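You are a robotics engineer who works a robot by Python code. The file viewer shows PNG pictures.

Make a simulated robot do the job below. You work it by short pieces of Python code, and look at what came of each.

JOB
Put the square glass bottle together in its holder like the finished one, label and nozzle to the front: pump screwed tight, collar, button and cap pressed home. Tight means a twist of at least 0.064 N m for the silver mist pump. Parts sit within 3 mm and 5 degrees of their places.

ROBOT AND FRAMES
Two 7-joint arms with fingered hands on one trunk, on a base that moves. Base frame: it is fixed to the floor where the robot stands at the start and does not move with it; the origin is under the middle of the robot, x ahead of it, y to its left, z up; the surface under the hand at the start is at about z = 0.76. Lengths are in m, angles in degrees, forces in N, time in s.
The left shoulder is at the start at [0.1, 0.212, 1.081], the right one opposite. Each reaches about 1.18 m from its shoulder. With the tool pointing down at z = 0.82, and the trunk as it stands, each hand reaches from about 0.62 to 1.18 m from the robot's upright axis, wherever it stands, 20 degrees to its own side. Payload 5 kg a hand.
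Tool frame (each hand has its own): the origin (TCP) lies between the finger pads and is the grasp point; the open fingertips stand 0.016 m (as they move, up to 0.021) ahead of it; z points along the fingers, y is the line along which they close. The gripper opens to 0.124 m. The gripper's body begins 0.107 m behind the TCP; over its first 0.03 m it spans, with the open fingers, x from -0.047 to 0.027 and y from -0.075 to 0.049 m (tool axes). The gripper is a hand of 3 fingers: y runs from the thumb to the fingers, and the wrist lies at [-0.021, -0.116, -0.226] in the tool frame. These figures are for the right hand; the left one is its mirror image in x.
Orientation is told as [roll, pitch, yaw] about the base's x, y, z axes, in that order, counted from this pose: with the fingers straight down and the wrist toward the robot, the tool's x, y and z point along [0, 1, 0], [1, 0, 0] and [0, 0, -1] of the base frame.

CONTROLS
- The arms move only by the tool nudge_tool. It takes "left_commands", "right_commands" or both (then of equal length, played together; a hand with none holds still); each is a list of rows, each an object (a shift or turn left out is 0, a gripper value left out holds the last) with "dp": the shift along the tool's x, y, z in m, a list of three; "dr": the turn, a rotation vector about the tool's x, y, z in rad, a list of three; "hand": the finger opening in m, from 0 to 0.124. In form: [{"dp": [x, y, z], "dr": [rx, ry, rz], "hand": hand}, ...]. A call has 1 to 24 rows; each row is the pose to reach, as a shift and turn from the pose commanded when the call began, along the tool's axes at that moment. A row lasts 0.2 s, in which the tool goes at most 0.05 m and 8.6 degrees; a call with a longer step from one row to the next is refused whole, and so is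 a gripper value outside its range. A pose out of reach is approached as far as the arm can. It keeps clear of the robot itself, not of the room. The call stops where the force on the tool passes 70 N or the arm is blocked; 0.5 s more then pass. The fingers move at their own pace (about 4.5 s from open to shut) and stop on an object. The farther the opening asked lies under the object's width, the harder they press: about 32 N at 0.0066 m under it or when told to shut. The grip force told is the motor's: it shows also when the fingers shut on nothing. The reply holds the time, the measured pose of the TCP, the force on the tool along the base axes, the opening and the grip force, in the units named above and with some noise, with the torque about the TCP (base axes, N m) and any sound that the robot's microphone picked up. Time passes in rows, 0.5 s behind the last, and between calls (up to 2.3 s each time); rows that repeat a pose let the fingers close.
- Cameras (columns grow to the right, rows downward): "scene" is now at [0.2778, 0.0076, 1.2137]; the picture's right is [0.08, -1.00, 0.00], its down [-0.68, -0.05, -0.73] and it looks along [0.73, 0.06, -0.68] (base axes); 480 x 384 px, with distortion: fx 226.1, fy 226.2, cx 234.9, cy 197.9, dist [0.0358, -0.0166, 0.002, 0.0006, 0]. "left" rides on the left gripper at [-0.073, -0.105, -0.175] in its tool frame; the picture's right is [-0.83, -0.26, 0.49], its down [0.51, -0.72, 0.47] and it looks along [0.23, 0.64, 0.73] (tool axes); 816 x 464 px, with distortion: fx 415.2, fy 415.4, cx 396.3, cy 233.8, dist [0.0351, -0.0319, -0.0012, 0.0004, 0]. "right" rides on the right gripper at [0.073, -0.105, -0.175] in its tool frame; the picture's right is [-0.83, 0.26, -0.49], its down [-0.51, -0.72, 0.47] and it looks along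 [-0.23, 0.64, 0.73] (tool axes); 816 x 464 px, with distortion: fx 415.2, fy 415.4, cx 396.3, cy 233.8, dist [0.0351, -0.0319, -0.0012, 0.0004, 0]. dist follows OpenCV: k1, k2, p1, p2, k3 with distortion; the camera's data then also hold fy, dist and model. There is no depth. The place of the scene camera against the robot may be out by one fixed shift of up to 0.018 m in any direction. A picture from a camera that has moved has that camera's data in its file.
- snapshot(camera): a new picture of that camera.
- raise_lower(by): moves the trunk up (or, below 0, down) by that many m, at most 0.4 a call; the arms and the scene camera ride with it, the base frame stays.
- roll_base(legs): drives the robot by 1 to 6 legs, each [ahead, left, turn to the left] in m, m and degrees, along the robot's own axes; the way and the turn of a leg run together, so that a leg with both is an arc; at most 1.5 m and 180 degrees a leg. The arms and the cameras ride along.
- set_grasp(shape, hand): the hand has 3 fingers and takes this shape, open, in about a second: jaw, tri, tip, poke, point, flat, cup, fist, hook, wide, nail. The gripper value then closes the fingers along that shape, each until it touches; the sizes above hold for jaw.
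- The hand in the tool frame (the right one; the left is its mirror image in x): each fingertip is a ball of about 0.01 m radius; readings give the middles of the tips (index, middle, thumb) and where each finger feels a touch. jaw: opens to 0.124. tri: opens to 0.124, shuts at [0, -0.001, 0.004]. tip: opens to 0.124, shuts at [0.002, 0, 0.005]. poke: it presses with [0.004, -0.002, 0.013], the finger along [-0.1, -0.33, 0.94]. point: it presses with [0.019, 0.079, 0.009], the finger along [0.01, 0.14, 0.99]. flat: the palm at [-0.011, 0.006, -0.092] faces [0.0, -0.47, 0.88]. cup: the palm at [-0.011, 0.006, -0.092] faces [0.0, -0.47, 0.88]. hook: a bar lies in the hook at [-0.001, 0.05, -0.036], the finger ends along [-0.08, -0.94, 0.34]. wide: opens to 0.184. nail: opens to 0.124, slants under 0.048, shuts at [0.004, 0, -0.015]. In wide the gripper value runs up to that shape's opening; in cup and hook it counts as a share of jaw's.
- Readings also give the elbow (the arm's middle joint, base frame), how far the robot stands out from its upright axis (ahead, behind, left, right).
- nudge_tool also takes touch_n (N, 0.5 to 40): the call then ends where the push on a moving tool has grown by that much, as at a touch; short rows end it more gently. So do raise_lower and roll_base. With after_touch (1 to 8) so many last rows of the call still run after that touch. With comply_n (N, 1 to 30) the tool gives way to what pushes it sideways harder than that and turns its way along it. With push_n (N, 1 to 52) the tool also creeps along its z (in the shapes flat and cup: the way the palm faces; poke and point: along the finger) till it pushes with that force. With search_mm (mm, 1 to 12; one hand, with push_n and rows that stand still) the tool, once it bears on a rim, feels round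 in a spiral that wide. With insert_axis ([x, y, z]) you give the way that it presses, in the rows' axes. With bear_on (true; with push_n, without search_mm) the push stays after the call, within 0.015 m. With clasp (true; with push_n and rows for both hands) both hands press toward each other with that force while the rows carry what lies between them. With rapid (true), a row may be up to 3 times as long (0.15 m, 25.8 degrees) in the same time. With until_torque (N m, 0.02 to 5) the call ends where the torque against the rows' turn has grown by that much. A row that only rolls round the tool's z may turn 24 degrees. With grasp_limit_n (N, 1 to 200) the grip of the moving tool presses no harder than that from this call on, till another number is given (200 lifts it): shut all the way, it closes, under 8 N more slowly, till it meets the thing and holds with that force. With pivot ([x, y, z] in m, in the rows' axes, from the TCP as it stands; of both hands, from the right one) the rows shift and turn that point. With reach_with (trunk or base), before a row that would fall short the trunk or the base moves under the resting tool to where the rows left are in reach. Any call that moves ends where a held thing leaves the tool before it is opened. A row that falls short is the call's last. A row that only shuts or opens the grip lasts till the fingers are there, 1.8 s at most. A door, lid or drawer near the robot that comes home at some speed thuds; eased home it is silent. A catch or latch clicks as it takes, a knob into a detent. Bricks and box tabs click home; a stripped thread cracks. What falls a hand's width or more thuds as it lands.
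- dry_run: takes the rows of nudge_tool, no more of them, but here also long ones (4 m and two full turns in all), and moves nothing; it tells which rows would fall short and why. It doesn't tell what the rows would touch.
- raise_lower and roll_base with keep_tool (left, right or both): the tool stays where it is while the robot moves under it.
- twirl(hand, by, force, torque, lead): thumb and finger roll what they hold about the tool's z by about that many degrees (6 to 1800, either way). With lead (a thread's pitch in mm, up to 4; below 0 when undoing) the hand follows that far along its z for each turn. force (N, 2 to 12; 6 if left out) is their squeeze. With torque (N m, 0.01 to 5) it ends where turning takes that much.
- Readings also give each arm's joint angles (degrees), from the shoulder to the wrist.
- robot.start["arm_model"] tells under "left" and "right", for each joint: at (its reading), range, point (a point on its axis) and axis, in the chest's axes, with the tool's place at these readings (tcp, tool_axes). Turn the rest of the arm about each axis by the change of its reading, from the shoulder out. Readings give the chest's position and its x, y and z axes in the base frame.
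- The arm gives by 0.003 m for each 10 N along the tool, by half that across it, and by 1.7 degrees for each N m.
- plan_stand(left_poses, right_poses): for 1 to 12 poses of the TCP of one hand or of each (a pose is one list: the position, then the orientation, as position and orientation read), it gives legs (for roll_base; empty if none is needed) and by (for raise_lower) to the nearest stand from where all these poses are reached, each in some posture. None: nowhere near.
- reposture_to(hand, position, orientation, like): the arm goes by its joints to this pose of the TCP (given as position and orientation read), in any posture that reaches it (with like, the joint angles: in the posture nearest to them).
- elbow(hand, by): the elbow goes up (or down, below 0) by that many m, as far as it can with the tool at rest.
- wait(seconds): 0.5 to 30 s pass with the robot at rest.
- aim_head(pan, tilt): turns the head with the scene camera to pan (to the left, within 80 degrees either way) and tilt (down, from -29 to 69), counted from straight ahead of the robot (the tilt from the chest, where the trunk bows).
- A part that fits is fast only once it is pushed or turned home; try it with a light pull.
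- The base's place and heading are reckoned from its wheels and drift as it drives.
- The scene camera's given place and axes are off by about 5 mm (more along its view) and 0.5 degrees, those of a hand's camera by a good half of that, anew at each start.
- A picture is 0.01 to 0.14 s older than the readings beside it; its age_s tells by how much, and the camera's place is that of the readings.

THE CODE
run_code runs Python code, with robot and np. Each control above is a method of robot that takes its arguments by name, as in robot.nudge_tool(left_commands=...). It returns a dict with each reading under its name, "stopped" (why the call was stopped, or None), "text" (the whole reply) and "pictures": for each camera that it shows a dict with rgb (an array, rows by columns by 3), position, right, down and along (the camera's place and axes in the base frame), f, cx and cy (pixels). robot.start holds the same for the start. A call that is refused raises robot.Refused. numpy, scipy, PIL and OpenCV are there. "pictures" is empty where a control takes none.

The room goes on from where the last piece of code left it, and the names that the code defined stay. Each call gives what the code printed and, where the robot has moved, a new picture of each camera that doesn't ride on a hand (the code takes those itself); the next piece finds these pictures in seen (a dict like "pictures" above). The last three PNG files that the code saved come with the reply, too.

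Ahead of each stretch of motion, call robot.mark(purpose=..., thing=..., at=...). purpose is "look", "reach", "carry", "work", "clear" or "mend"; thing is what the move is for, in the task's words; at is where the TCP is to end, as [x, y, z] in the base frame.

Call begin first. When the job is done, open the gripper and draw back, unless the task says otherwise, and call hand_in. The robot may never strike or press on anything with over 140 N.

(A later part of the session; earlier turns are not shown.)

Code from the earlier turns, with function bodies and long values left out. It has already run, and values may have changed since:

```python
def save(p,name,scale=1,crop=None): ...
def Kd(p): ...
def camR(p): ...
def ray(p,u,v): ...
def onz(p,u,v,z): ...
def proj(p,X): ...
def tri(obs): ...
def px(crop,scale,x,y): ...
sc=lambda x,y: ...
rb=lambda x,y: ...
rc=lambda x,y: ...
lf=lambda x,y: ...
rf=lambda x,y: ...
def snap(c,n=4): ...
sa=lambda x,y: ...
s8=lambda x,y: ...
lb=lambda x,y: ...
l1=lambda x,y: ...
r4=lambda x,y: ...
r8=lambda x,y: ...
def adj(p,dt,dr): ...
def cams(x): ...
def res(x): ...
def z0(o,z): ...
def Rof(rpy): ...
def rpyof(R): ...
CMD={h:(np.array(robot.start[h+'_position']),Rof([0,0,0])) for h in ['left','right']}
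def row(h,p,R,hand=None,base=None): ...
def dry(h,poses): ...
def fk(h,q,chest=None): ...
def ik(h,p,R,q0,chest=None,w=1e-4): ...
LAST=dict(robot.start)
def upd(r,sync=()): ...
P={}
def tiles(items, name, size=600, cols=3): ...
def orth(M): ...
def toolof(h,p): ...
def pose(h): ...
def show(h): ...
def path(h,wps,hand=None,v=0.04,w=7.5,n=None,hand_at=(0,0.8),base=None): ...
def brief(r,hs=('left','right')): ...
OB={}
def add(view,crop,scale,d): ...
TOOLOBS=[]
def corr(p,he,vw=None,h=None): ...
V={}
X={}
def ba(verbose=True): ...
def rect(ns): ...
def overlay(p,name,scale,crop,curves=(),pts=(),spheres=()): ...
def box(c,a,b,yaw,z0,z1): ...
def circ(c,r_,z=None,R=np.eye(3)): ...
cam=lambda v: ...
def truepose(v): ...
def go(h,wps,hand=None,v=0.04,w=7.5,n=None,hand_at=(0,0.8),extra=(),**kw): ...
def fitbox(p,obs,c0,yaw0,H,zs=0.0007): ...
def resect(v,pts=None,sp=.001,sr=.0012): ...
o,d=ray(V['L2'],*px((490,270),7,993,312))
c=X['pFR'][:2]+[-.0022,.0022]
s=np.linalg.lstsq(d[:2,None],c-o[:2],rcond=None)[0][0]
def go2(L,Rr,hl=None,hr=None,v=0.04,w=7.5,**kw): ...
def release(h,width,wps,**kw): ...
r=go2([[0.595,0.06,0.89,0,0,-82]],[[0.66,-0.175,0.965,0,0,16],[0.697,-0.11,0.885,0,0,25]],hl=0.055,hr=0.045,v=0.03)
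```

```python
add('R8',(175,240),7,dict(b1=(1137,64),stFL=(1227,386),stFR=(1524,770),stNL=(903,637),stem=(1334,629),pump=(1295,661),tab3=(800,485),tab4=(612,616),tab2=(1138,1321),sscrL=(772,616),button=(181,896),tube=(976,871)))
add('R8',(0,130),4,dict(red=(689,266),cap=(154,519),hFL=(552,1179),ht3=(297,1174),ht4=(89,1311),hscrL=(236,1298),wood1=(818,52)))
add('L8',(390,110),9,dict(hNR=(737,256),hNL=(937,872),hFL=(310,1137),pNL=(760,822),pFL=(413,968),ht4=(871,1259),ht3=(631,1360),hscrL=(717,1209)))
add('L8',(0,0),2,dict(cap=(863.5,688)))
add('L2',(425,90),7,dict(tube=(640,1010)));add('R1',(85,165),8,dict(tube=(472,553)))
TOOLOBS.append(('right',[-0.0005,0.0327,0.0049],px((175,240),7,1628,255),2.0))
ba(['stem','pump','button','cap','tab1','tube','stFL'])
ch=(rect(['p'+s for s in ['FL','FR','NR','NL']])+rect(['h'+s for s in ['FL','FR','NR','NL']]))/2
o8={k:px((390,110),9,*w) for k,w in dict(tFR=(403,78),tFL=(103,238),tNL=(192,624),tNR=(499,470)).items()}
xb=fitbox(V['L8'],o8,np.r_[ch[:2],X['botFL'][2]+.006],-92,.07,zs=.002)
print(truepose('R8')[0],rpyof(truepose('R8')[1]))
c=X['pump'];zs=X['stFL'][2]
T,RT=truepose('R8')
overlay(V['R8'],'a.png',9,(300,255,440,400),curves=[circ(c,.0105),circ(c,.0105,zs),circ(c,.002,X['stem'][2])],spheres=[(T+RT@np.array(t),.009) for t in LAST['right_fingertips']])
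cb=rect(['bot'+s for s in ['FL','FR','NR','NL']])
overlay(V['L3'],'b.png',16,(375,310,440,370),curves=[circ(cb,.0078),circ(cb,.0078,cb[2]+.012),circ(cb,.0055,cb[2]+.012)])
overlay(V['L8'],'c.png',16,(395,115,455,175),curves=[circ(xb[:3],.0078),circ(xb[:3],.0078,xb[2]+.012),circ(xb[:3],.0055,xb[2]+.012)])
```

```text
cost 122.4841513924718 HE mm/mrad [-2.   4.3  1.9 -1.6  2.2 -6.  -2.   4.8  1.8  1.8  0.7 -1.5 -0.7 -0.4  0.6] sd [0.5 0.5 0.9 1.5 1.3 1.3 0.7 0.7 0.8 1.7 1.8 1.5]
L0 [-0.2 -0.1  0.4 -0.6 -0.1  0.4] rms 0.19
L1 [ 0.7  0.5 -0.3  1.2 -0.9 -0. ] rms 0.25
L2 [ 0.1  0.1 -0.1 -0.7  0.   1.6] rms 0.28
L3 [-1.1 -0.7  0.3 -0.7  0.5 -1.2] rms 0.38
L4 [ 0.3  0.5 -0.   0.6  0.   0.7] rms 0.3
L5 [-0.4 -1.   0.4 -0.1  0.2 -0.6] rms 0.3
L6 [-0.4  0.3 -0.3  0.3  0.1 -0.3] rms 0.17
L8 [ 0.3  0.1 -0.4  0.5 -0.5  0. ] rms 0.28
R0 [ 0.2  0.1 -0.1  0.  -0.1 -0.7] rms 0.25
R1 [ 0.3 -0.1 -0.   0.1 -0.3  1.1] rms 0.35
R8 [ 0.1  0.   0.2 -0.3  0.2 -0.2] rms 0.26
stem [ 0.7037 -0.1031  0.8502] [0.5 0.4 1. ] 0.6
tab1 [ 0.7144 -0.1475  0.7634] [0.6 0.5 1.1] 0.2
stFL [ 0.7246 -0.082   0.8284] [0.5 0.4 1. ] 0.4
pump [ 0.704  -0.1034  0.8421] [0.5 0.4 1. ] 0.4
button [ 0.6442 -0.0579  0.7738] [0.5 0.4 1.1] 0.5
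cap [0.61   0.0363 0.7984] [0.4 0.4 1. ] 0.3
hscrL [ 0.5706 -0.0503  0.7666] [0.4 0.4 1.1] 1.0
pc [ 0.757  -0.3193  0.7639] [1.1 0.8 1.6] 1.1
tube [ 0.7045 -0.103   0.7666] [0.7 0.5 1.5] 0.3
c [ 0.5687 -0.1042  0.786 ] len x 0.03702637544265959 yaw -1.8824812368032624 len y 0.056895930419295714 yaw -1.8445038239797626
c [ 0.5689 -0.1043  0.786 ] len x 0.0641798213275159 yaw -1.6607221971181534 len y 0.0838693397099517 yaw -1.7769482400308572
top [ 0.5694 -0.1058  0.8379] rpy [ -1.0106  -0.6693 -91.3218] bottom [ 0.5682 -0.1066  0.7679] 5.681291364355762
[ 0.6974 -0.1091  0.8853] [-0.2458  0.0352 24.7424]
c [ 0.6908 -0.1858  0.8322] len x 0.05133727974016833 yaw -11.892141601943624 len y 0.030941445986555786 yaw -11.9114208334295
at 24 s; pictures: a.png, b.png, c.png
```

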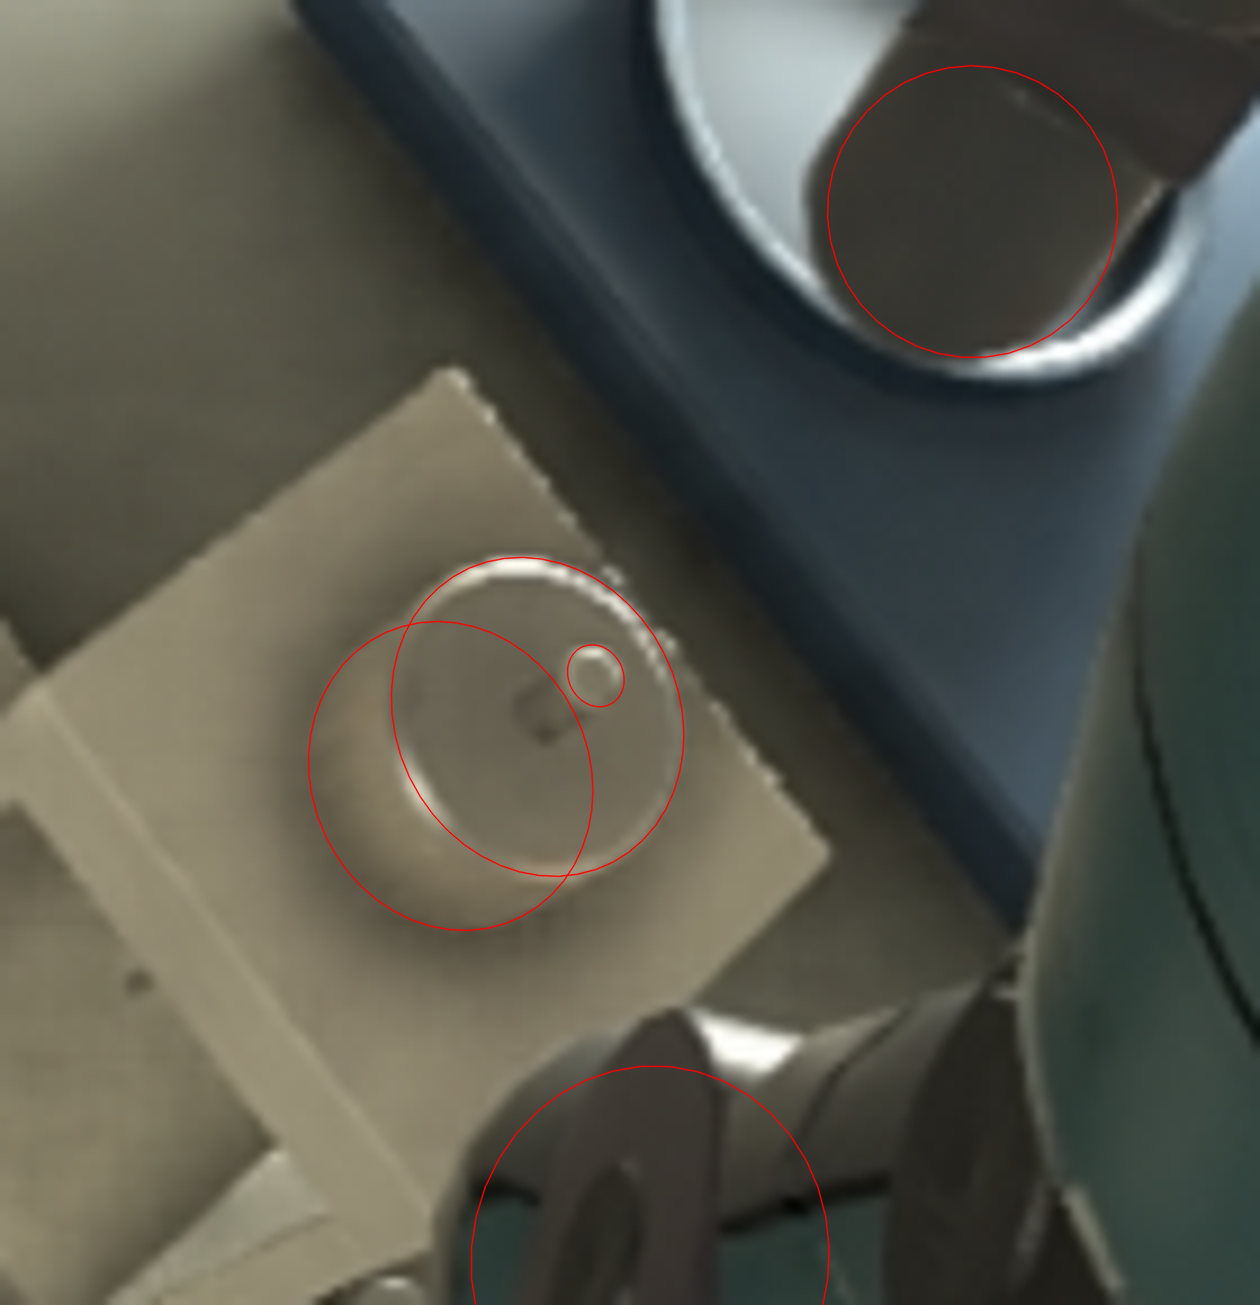

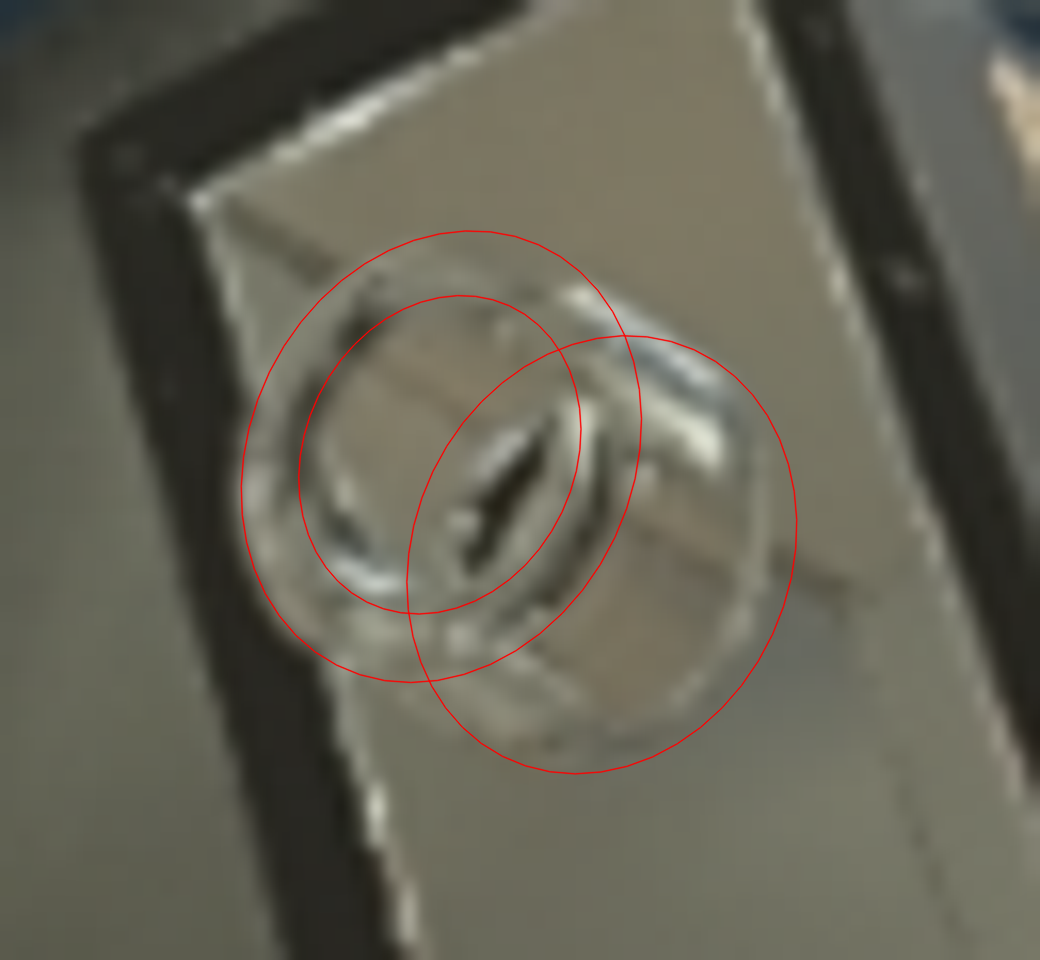

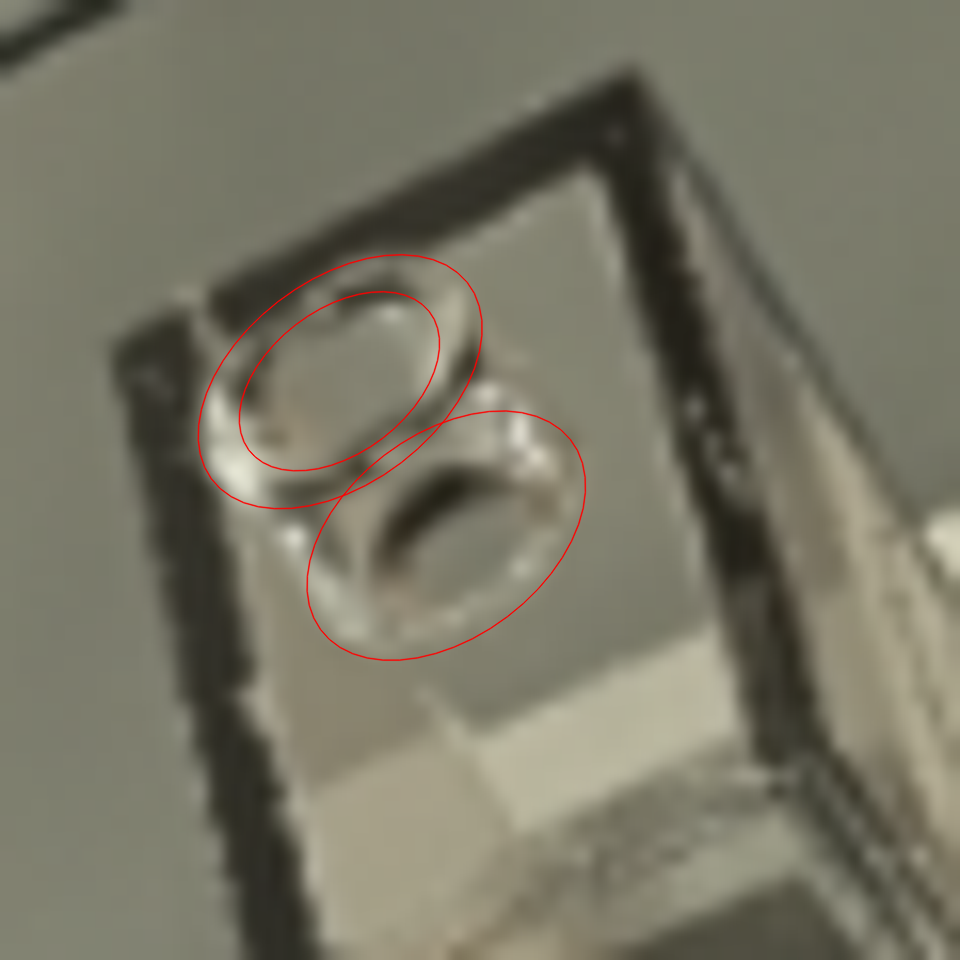

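```python
CMD['right']=truepose('R8');CMD['left']=truepose('L8')
c=np.array([0.7039,-0.1033,0.8421]); g=c-Rof([0,0,25])@[0.0007,-0.0007,0]; print(g)
r=go('right',[[g[0],g[1],0.866,0,0,25],[g[0],g[1],0.8422,0,0,25]],hand=0.032,n=8,touch_n=4)
P['R9']=snap('right',4)
T,RT=CMD['right']
overlay(cam('R9'),'a.png',8,(290,240,450,420),curves=[circ(c,.0105),circ(c,.0105,zs)],spheres=[(T+RT@np.array(t),.009) for t in LAST['right_fingertips']])
```

```text
[ 0.7048 -0.1036  0.8421]
t: 26.1
right_position: [0.7024, -0.1037, 0.8419]
right_orientation: [0.3, -0.3, 25.3]
right_force: [-0.5, 0.6, 1.0]
right_moment: [0.02, 0.02, 0.01]
right_width: 0.0305
right_grip_force: 0.1
right_shape: tip
right_fingertips: [[0.0031, 0.0247, 0.0045], [-0.0129, -0.0054, -0.0571], [-0.0003, -0.0268, 0.0041]]
right_touch: [[0.0019, 0.0244, 0.0143], -, -]
right_joint angles: [98.0, 37.7, -52.1, 101.5, -125.7, 78.5, -154.2]
right_elbow: [0.3293, -0.4809, 0.9132]
right joints allow a turn about the tool's z of: [340.0, -10.0]
right pose [ 0.7035 -0.1035  0.8419] [ 0.23 -0.32 25.3 ]
at 26 s; pictures: scene, a.png
```

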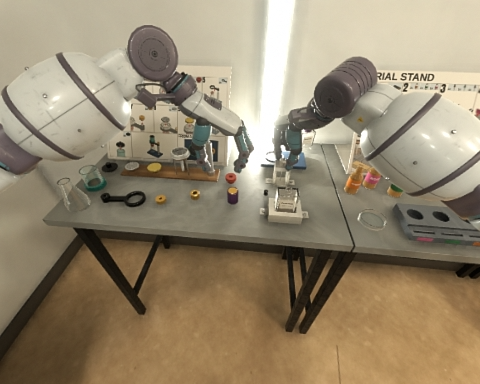

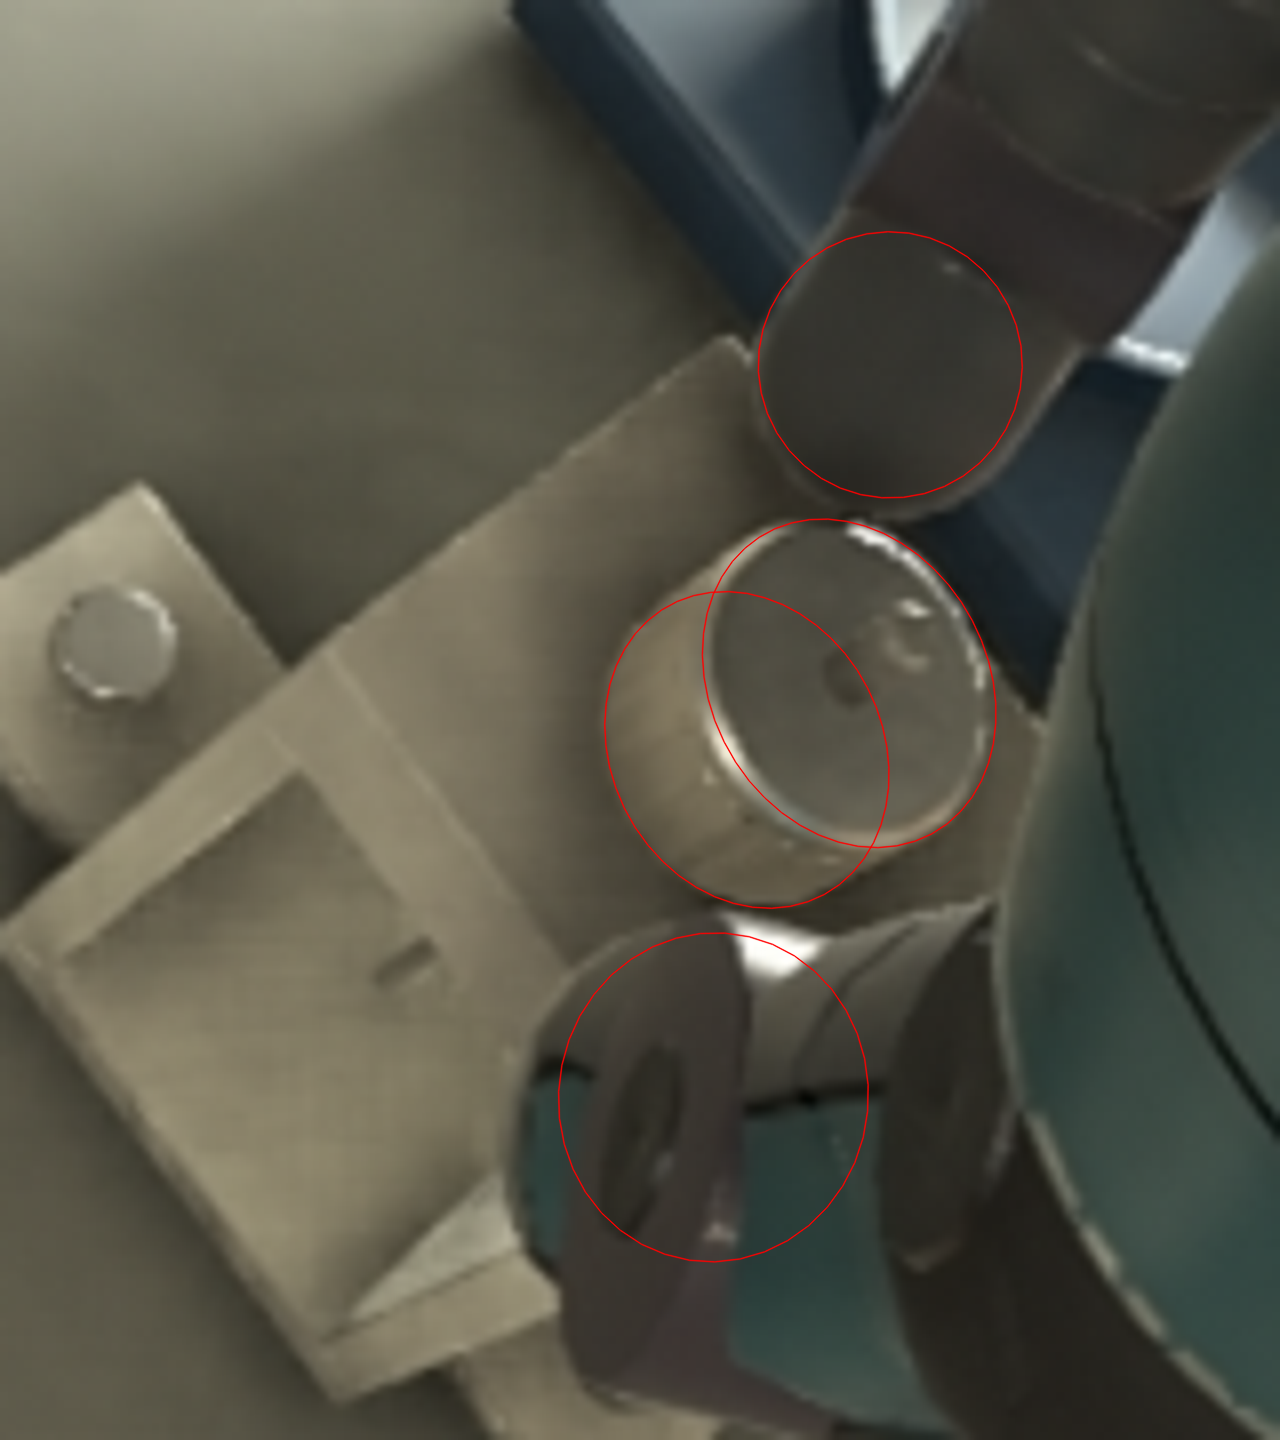

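```python
dp=[-0.001,0.0014,-0.0006]
r=robot.nudge_tool(right_commands=[{'dp':dp},{'dp':dp,'hand':0.0125},{'dp':dp,'hand':0.0125}],grasp_limit_n=10);upd(r);brief(r,['right']);show('right')
P['R10']=snap('right',4)
overlay(cam('R10'),'a.png',8,(290,240,450,420),curves=[circ(c,.0105),circ(c,.0105,zs)],pts=[X['tube'],X['tab3'],X['stFL']])
```

```text
t: 27.7
right_position: [0.7053, -0.1021, 0.8427]
right_orientation: [0.3, -0.3, 25.0]
right_force: [-1.4, -1.0, -0.4]
right_mean force: [-0.79, -0.91, 0.47]
right_moment: [-0.05, -0.02, -0.18]
right_width: 0.0214
right_grip_force: 9.6
right_shape: tip
right_fingertips: [[0.002, 0.0215, 0.0063], [-0.0126, -0.0038, -0.066], [0.0007, -0.0253, 0.0039]]
right_touch: [[0.005, 0.0238, 0.0164], -, [-0.007, -0.0275, 0.0163]]
right_joint angles: [98.1, 37.6, -52.2, 101.3, -125.8, 78.6, -154.1]
right_elbow: [0.3293, -0.4809, 0.9132]
right joints allow a turn about the tool's z of: [340.0, -10.0]
right pose [ 0.7053 -0.1041  0.8426] [ 0.23 -0.39 25.06]
at 28 s; pictures: scene, a.png
```

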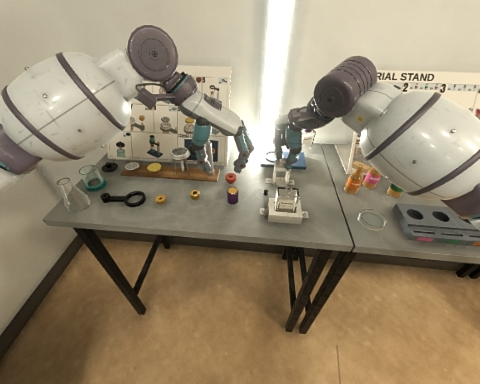

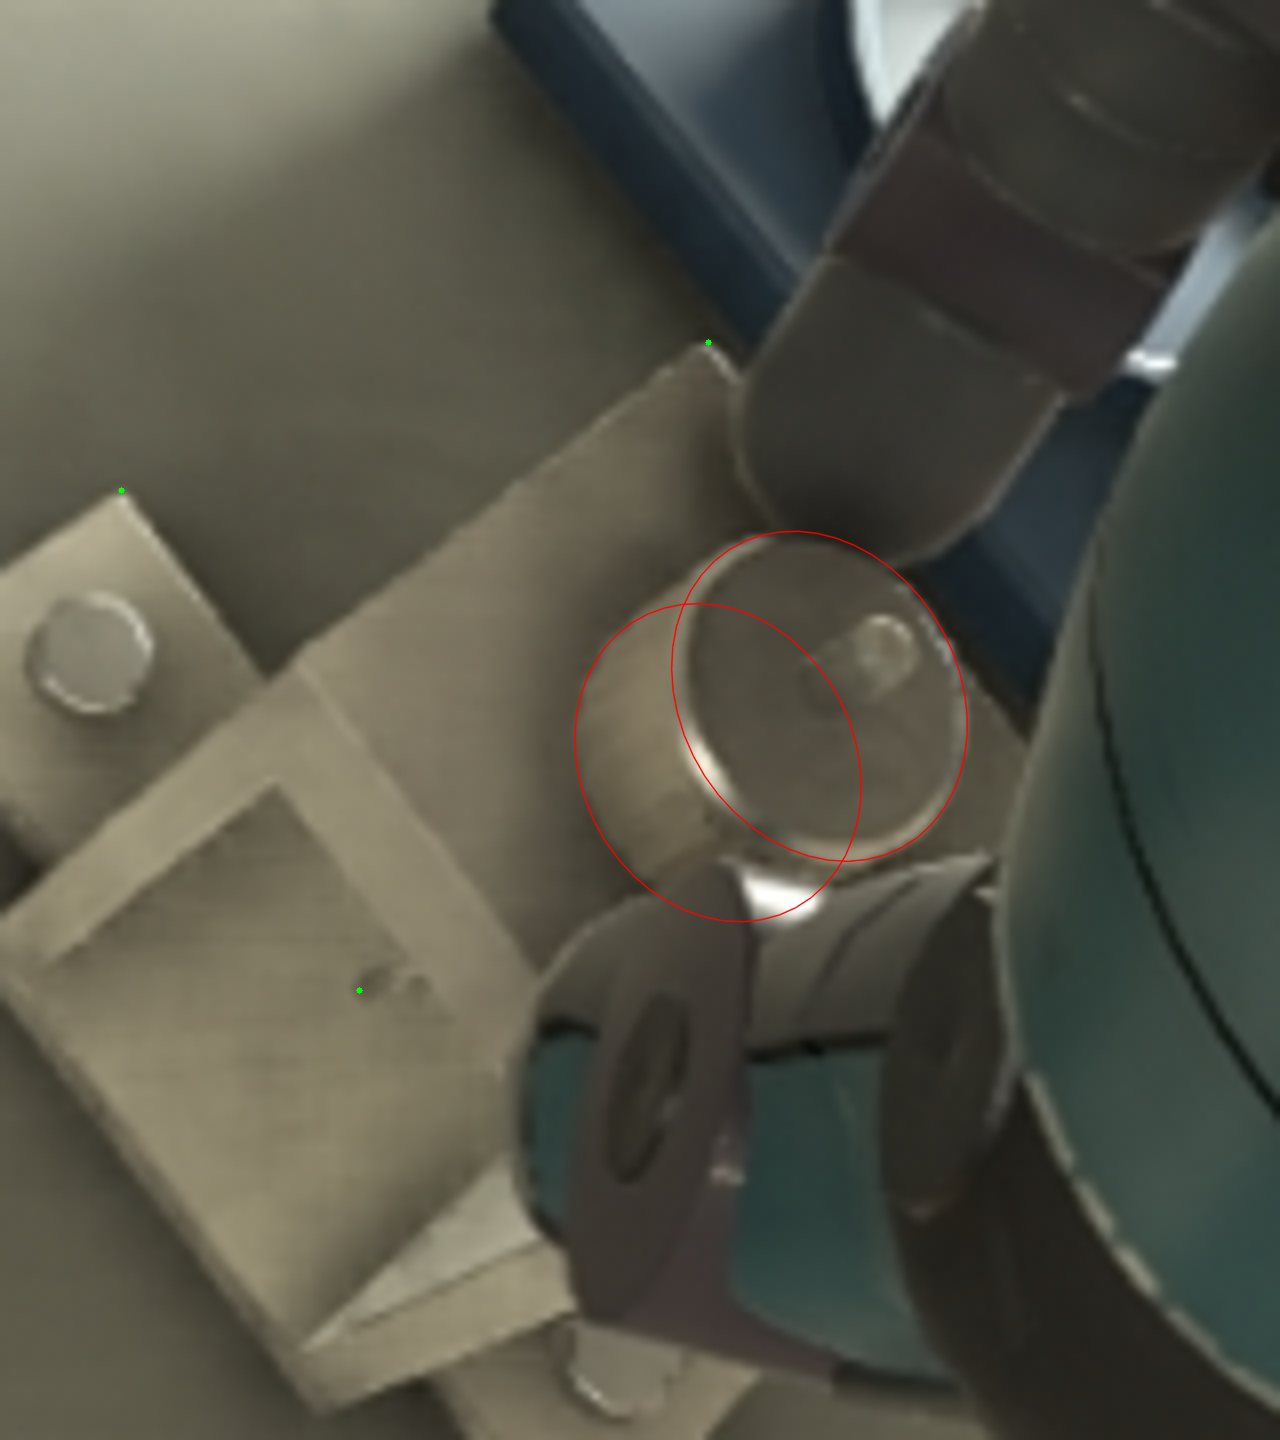

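```python
dp=[0,0,-0.002]
r=robot.nudge_tool(right_commands=[{'dp':dp,'hand':0.0125}]*4,grasp_limit_n=10);upd(r);brief(r,['right']);show('right')
P['R10']=snap('right',4)
overlay(cam('R10'),'a.png',8,(290,240,450,420),curves=[circ(c,.0105),circ(c,.0105,zs)],pts=[X['tube'],X['tab3'],X['stFL']])
```

```text
t: 28.6
right_position: [0.706, -0.1035, 0.8424]
right_orientation: [0.4, -0.1, 25.0]
right_force: [-0.8, -2.7, -4.4]
right_mean force: [-1.69, -2.55, -3.44]
right_moment: [-0.04, -0.03, -0.18]
right_width: 0.021
right_grip_force: 10.3
right_shape: tip
right_fingertips: [[0.0018, 0.0215, 0.0047], [-0.0119, -0.003, -0.0698], [0.0007, -0.0253, 0.0039]]
right_touch: [[0.0049, 0.0232, 0.017], -, [-0.0065, -0.0279, 0.0161]]
right_joint angles: [98.2, 37.5, -52.2, 101.1, -125.8, 78.8, -154.1]
right_elbow: [0.3325, -0.4794, 0.9116]
right joints allow a turn about the tool's z of: [340.0, -10.0]
right pose [ 0.7052 -0.1042  0.8438] [ 0.2  -0.2  24.89]
at 29 s; pictures: scene, a.png
```

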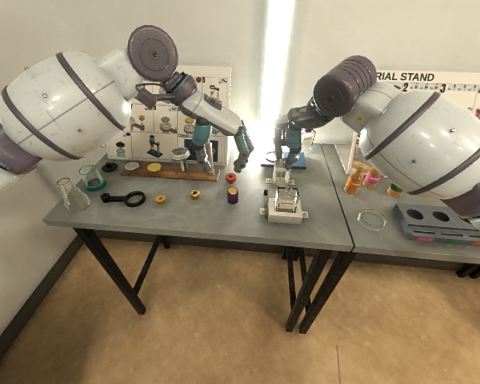

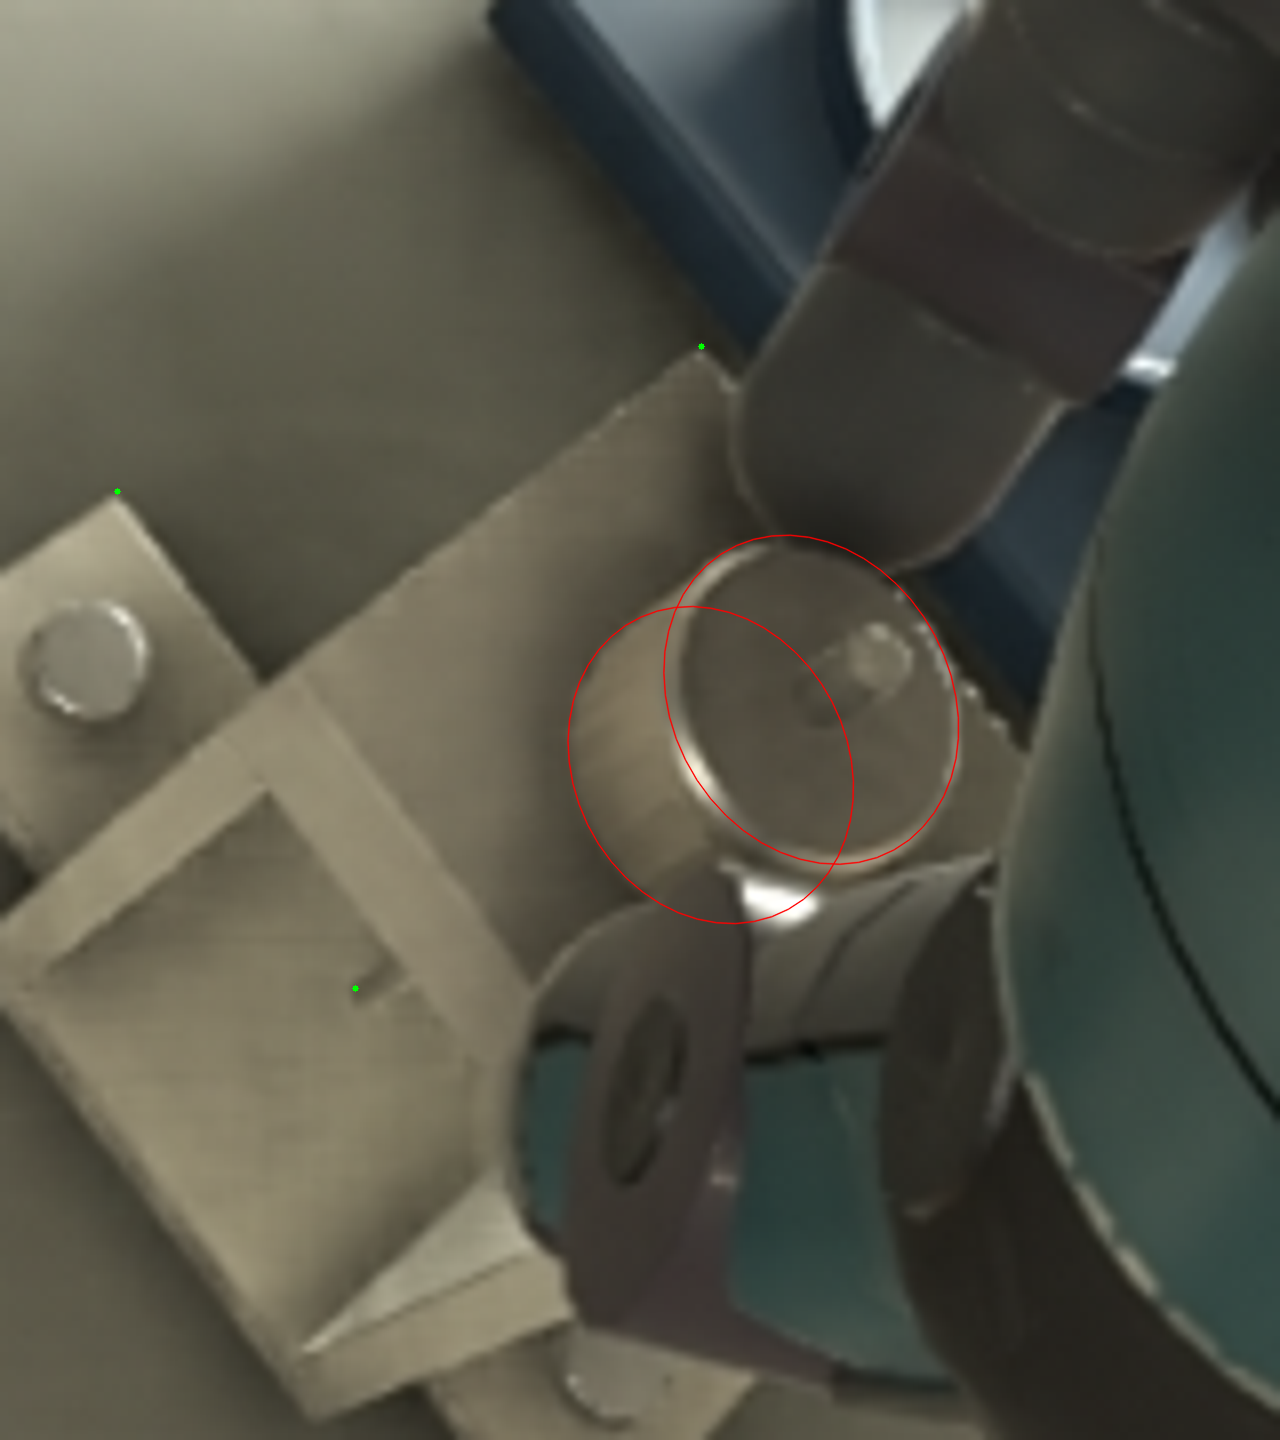

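```python
robot.mark(purpose='mend',thing='silver mist pump',at=[0.705,-0.104,0.847])
dp=[0,0,-0.002]
r=robot.nudge_tool(right_commands=[{'hand':0.029},{'dp':dp},{'dp':dp},{'dp':dp,'hand':0.010},{'dp':dp},{'dp':dp}],grasp_limit_n=8);upd(r);brief(r,['right']);show('right')
P['R10']=snap('right',4)
overlay(cam('R10'),'a.png',8,(290,240,450,420),curves=[circ(c,.0105),circ(c,.0105,zs)],pts=[X['tube'],X['tab3'],X['stFL']])
```

```text
t: 31.9
right_position: [0.7058, -0.1027, 0.8471]
right_orientation: [0.2, 0.0, 25.5]
right_force: [0.7, -0.8, 0.3]
right_mean force: [0.03, -0.12, 0.27]
right_moment: [-0.03, 0.03, -0.01]
right_width: 0.0158
right_grip_force: 7.8
right_shape: tip
right_fingertips: [[0.0028, 0.0156, 0.0039], [-0.0112, -0.0048, -0.0679], [0.0, -0.0202, 0.003]]
right_touch: [[0.002, 0.0094, 0.0049], -, [0.0008, -0.0121, 0.0066]]
right_joint angles: [98.5, 37.5, -52.1, 101.1, -125.2, 78.9, -154.6]
right_elbow: [0.3303, -0.4786, 0.9139]
right joints allow a turn about the tool's z of: [340.0, -10.0]
right pose [ 0.7066 -0.1034  0.8479] [ 0.21 -0.16 25.45]
at 32 s; pictures: scene, a.png
```

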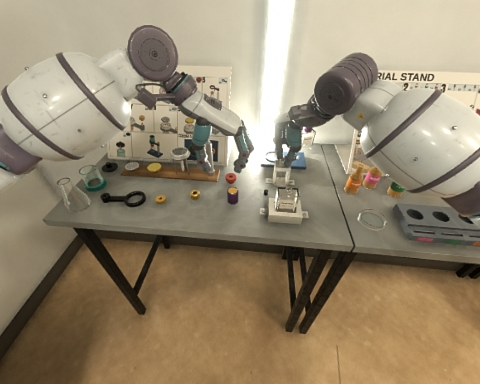

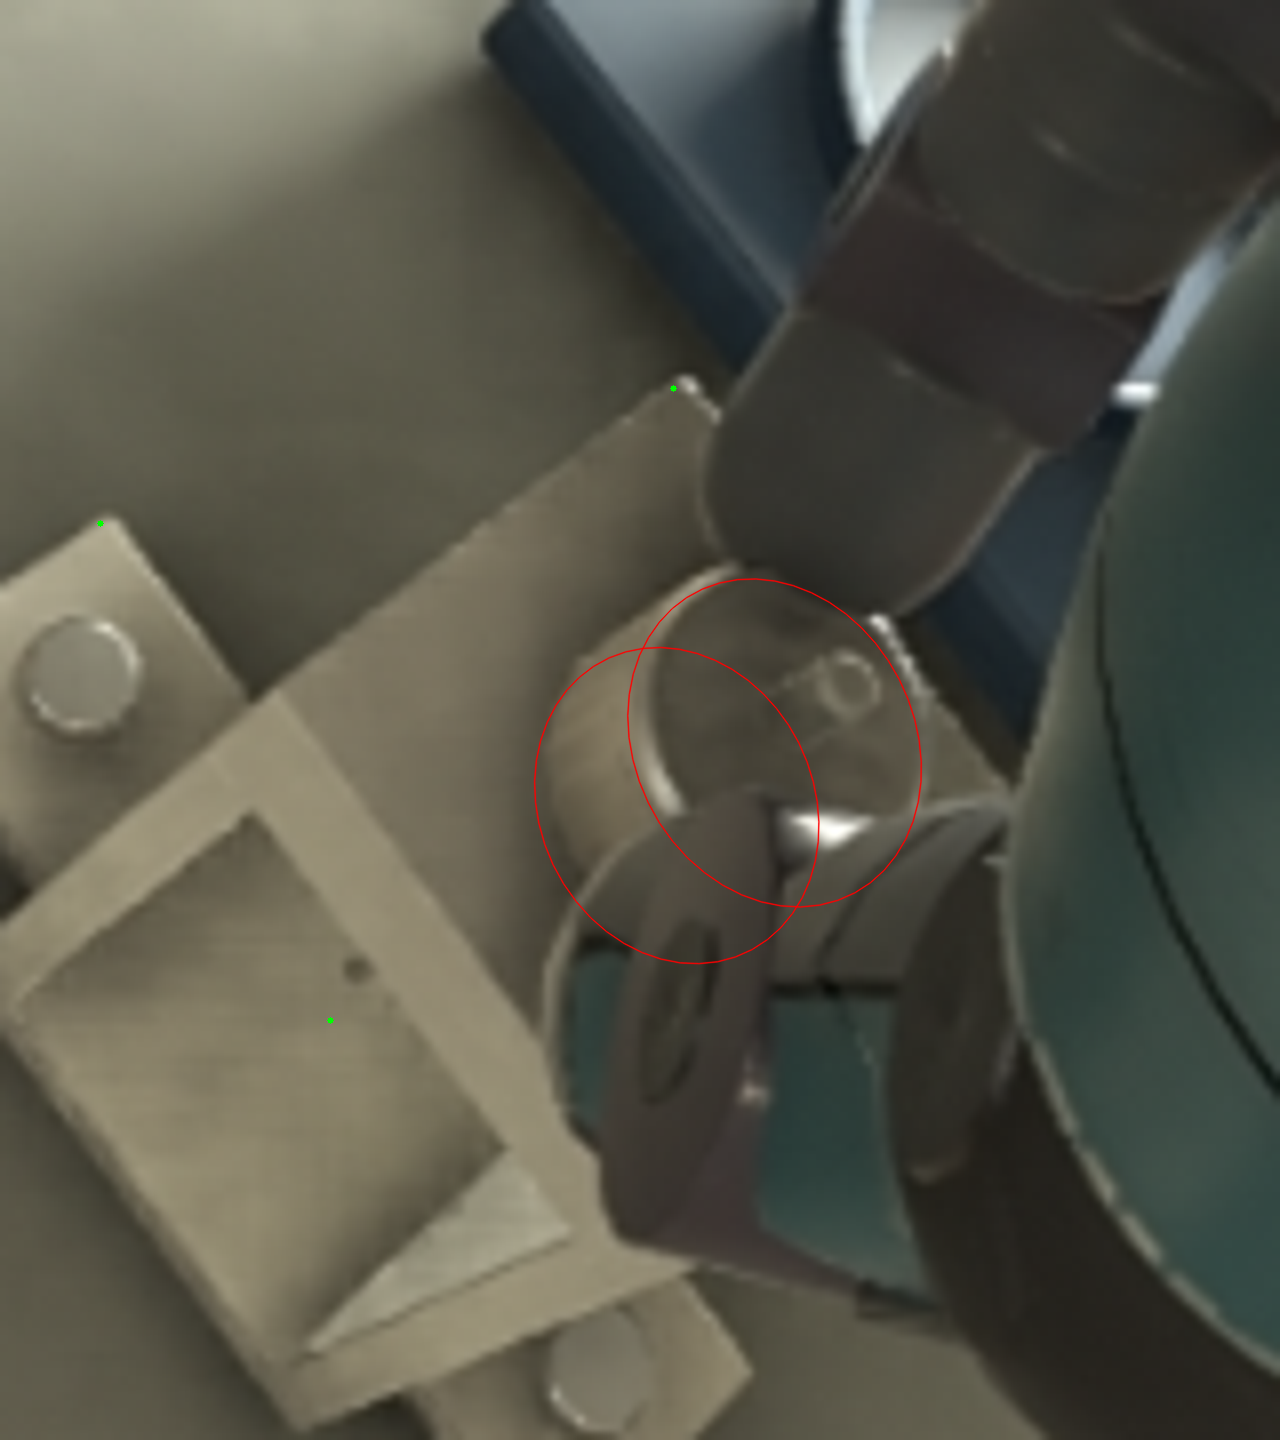

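```python
add('R10',(290,240),8,dict(stFL=(686,373),tab3=(112,511),sscrL=(81,674),stNL=(277,688),tab2=(753,1371)))
del OB['tab2']['R10']
resect('R10'); CMD['right']=truepose('R10'); T=CMD['right'][0]
robot.mark(purpose='carry',thing='silver mist pump',at=[0.570,-0.106,0.862])
r=go('right',[[T[0]-0.001,T[1]-0.0005,0.893,0,0,25]],n=8,touch_n=4)
P['R11']=snap('right',4)
overlay(cam('R11'),'a.png',8,(260,240,450,420),pts=[X['tab3'],X['stFL']])
```

```text
R10 corr [-1.3 -0.2 -0.6  0.  -0.2 -0. ] cost 1.4 [ 0.7053 -0.1036  0.8473] [ 0.21 -0.17 25.45]
t: 33.1
right_position: [0.7038, -0.104, 0.8692]
right_orientation: [0.2, 0.0, 25.5]
right_force: [0.7, 0.3, 0.8]
right_moment: [-0.03, 0.02, -0.02]
right_width: 0.0103
right_grip_force: 0.2
right_shape: tip
right_fingertips: [[0.0034, 0.0145, 0.0052], [-0.0131, -0.0038, -0.0575], [0.0001, -0.0173, 0.0037]]
right_joint angles: [100.2, 37.4, -51.7, 101.2, -124.0, 80.4, -154.4]
right_elbow: [0.3367, -0.4802, 0.9228]
right joints allow a turn about the tool's z of: [340.0, -10.0]
stopped in row 4 (right hand): the held thing left the tool; the commanded pose is now the measured one
right pose [ 0.7047 -0.1027  0.8693] [ 0.16 -0.24 25.39]
STOPPED stopped in row 4 (right hand): the held thing left the tool; the commanded pose is now the measured one
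at 33 s; pictures: scene, a.png
```

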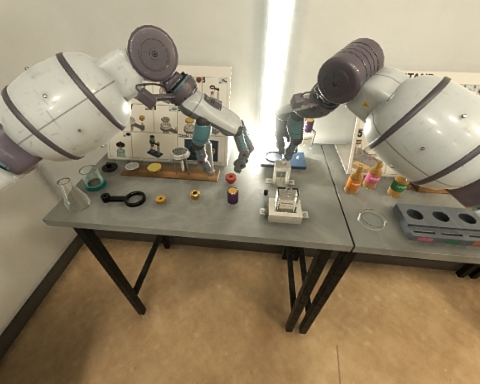

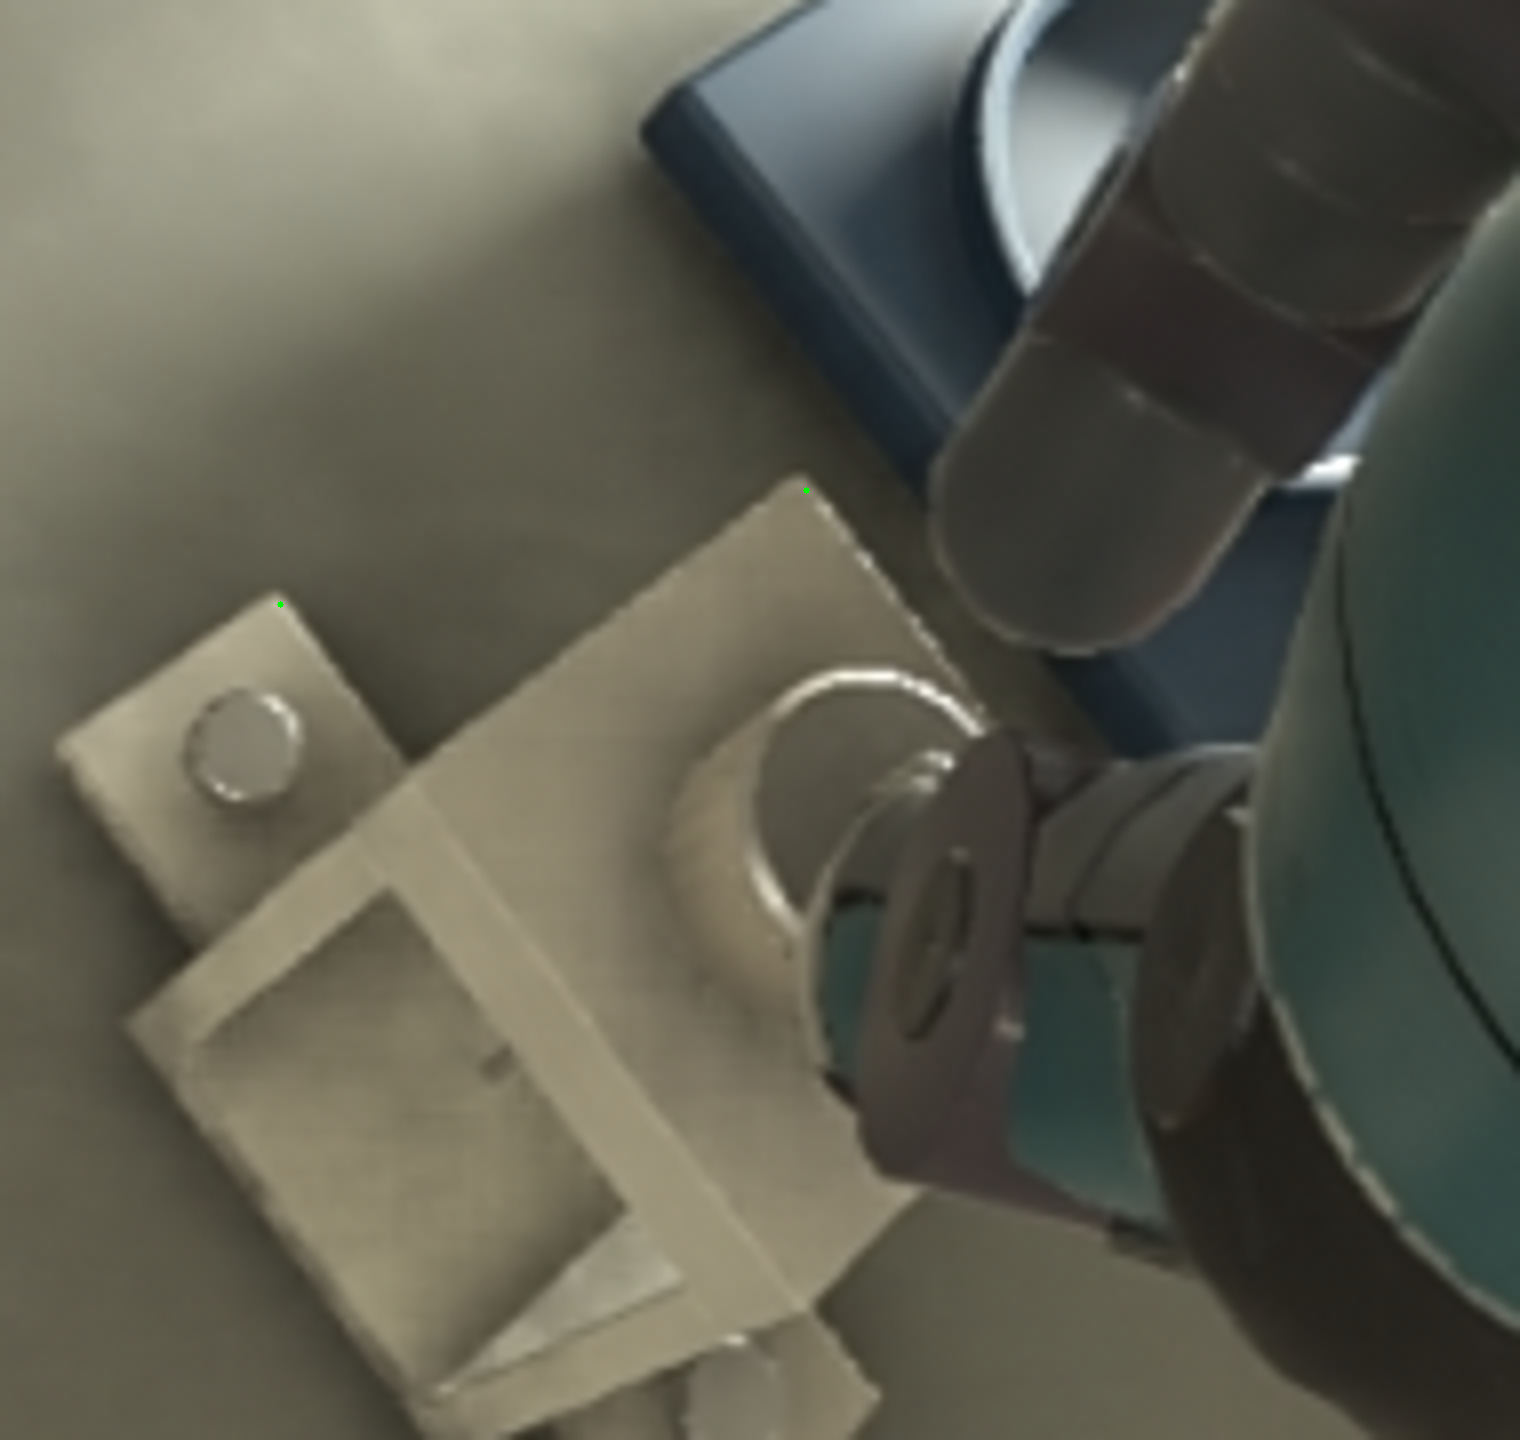

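```python
robot.mark(purpose='mend',thing='silver mist pump',at=[0.705,-0.105,0.826])
r=robot.set_grasp(shape='nail',hand='right');upd(r);brief(r,['right'])
r=robot.nudge_tool(right_commands=[{'hand':0.031},{'hand':0.031}]);upd(r);brief(r,['right']);show('right')
P['R12']=snap('right',4);P['L12']=snap('left',4)
T,RT=pose('right')
overlay(cam('R12'),'a.png',7,(280,200,490,420),pts=[X['tab3'],X['stFL']],spheres=[(T+RT@np.array(t),.009) for t in LAST['right_fingertips']])
save(snap('scene',4),'b.png',10,(255,100,335,195))
```

```text
t: 34.0
right_position: [0.7039, -0.1041, 0.8692]
right_orientation: [0.2, 0.0, 25.5]
right_force: [-0.1, -0.1, 0.5]
right_moment: [0.02, 0.0, 0.02]
right_width: 0.113
right_grip_force: 0.0
right_shape: nail
right_fingertips: [[0.0011, 0.0661, 0.0043], [-0.0131, -0.0038, -0.0575], [0.0003, -0.0703, 0.0032]]
right_joint angles: [100.2, 37.4, -51.7, 101.2, -124.0, 80.5, -154.4]
right_elbow: [0.3367, -0.4776, 0.9218]
t: 36.8
right_position: [0.7039, -0.1041, 0.8691]
right_orientation: [0.2, 0.0, 25.5]
right_force: [1.1, 0.2, 0.4]
right_mean force: [0.15, 0.11, 0.08]
right_moment: [0.0, 0.0, 0.0]
right_width: 0.0318
right_grip_force: 0.0
right_shape: nail
right_fingertips: [[0.0029, 0.0263, -0.0141], [-0.0131, -0.0038, -0.0575], [0.0033, -0.0267, -0.0163]]
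right_joint angles: [100.2, 37.4, -51.7, 101.2, -124.0, 80.5, -154.4]
right_elbow: [0.3367, -0.4776, 0.9218]
right joints allow a turn about the tool's z of: [340.0, -10.0]
right pose [ 0.7049 -0.1028  0.8693] [ 0.17 -0.22 25.38]
at 37 s; pictures: scene, a.png, b.png
```

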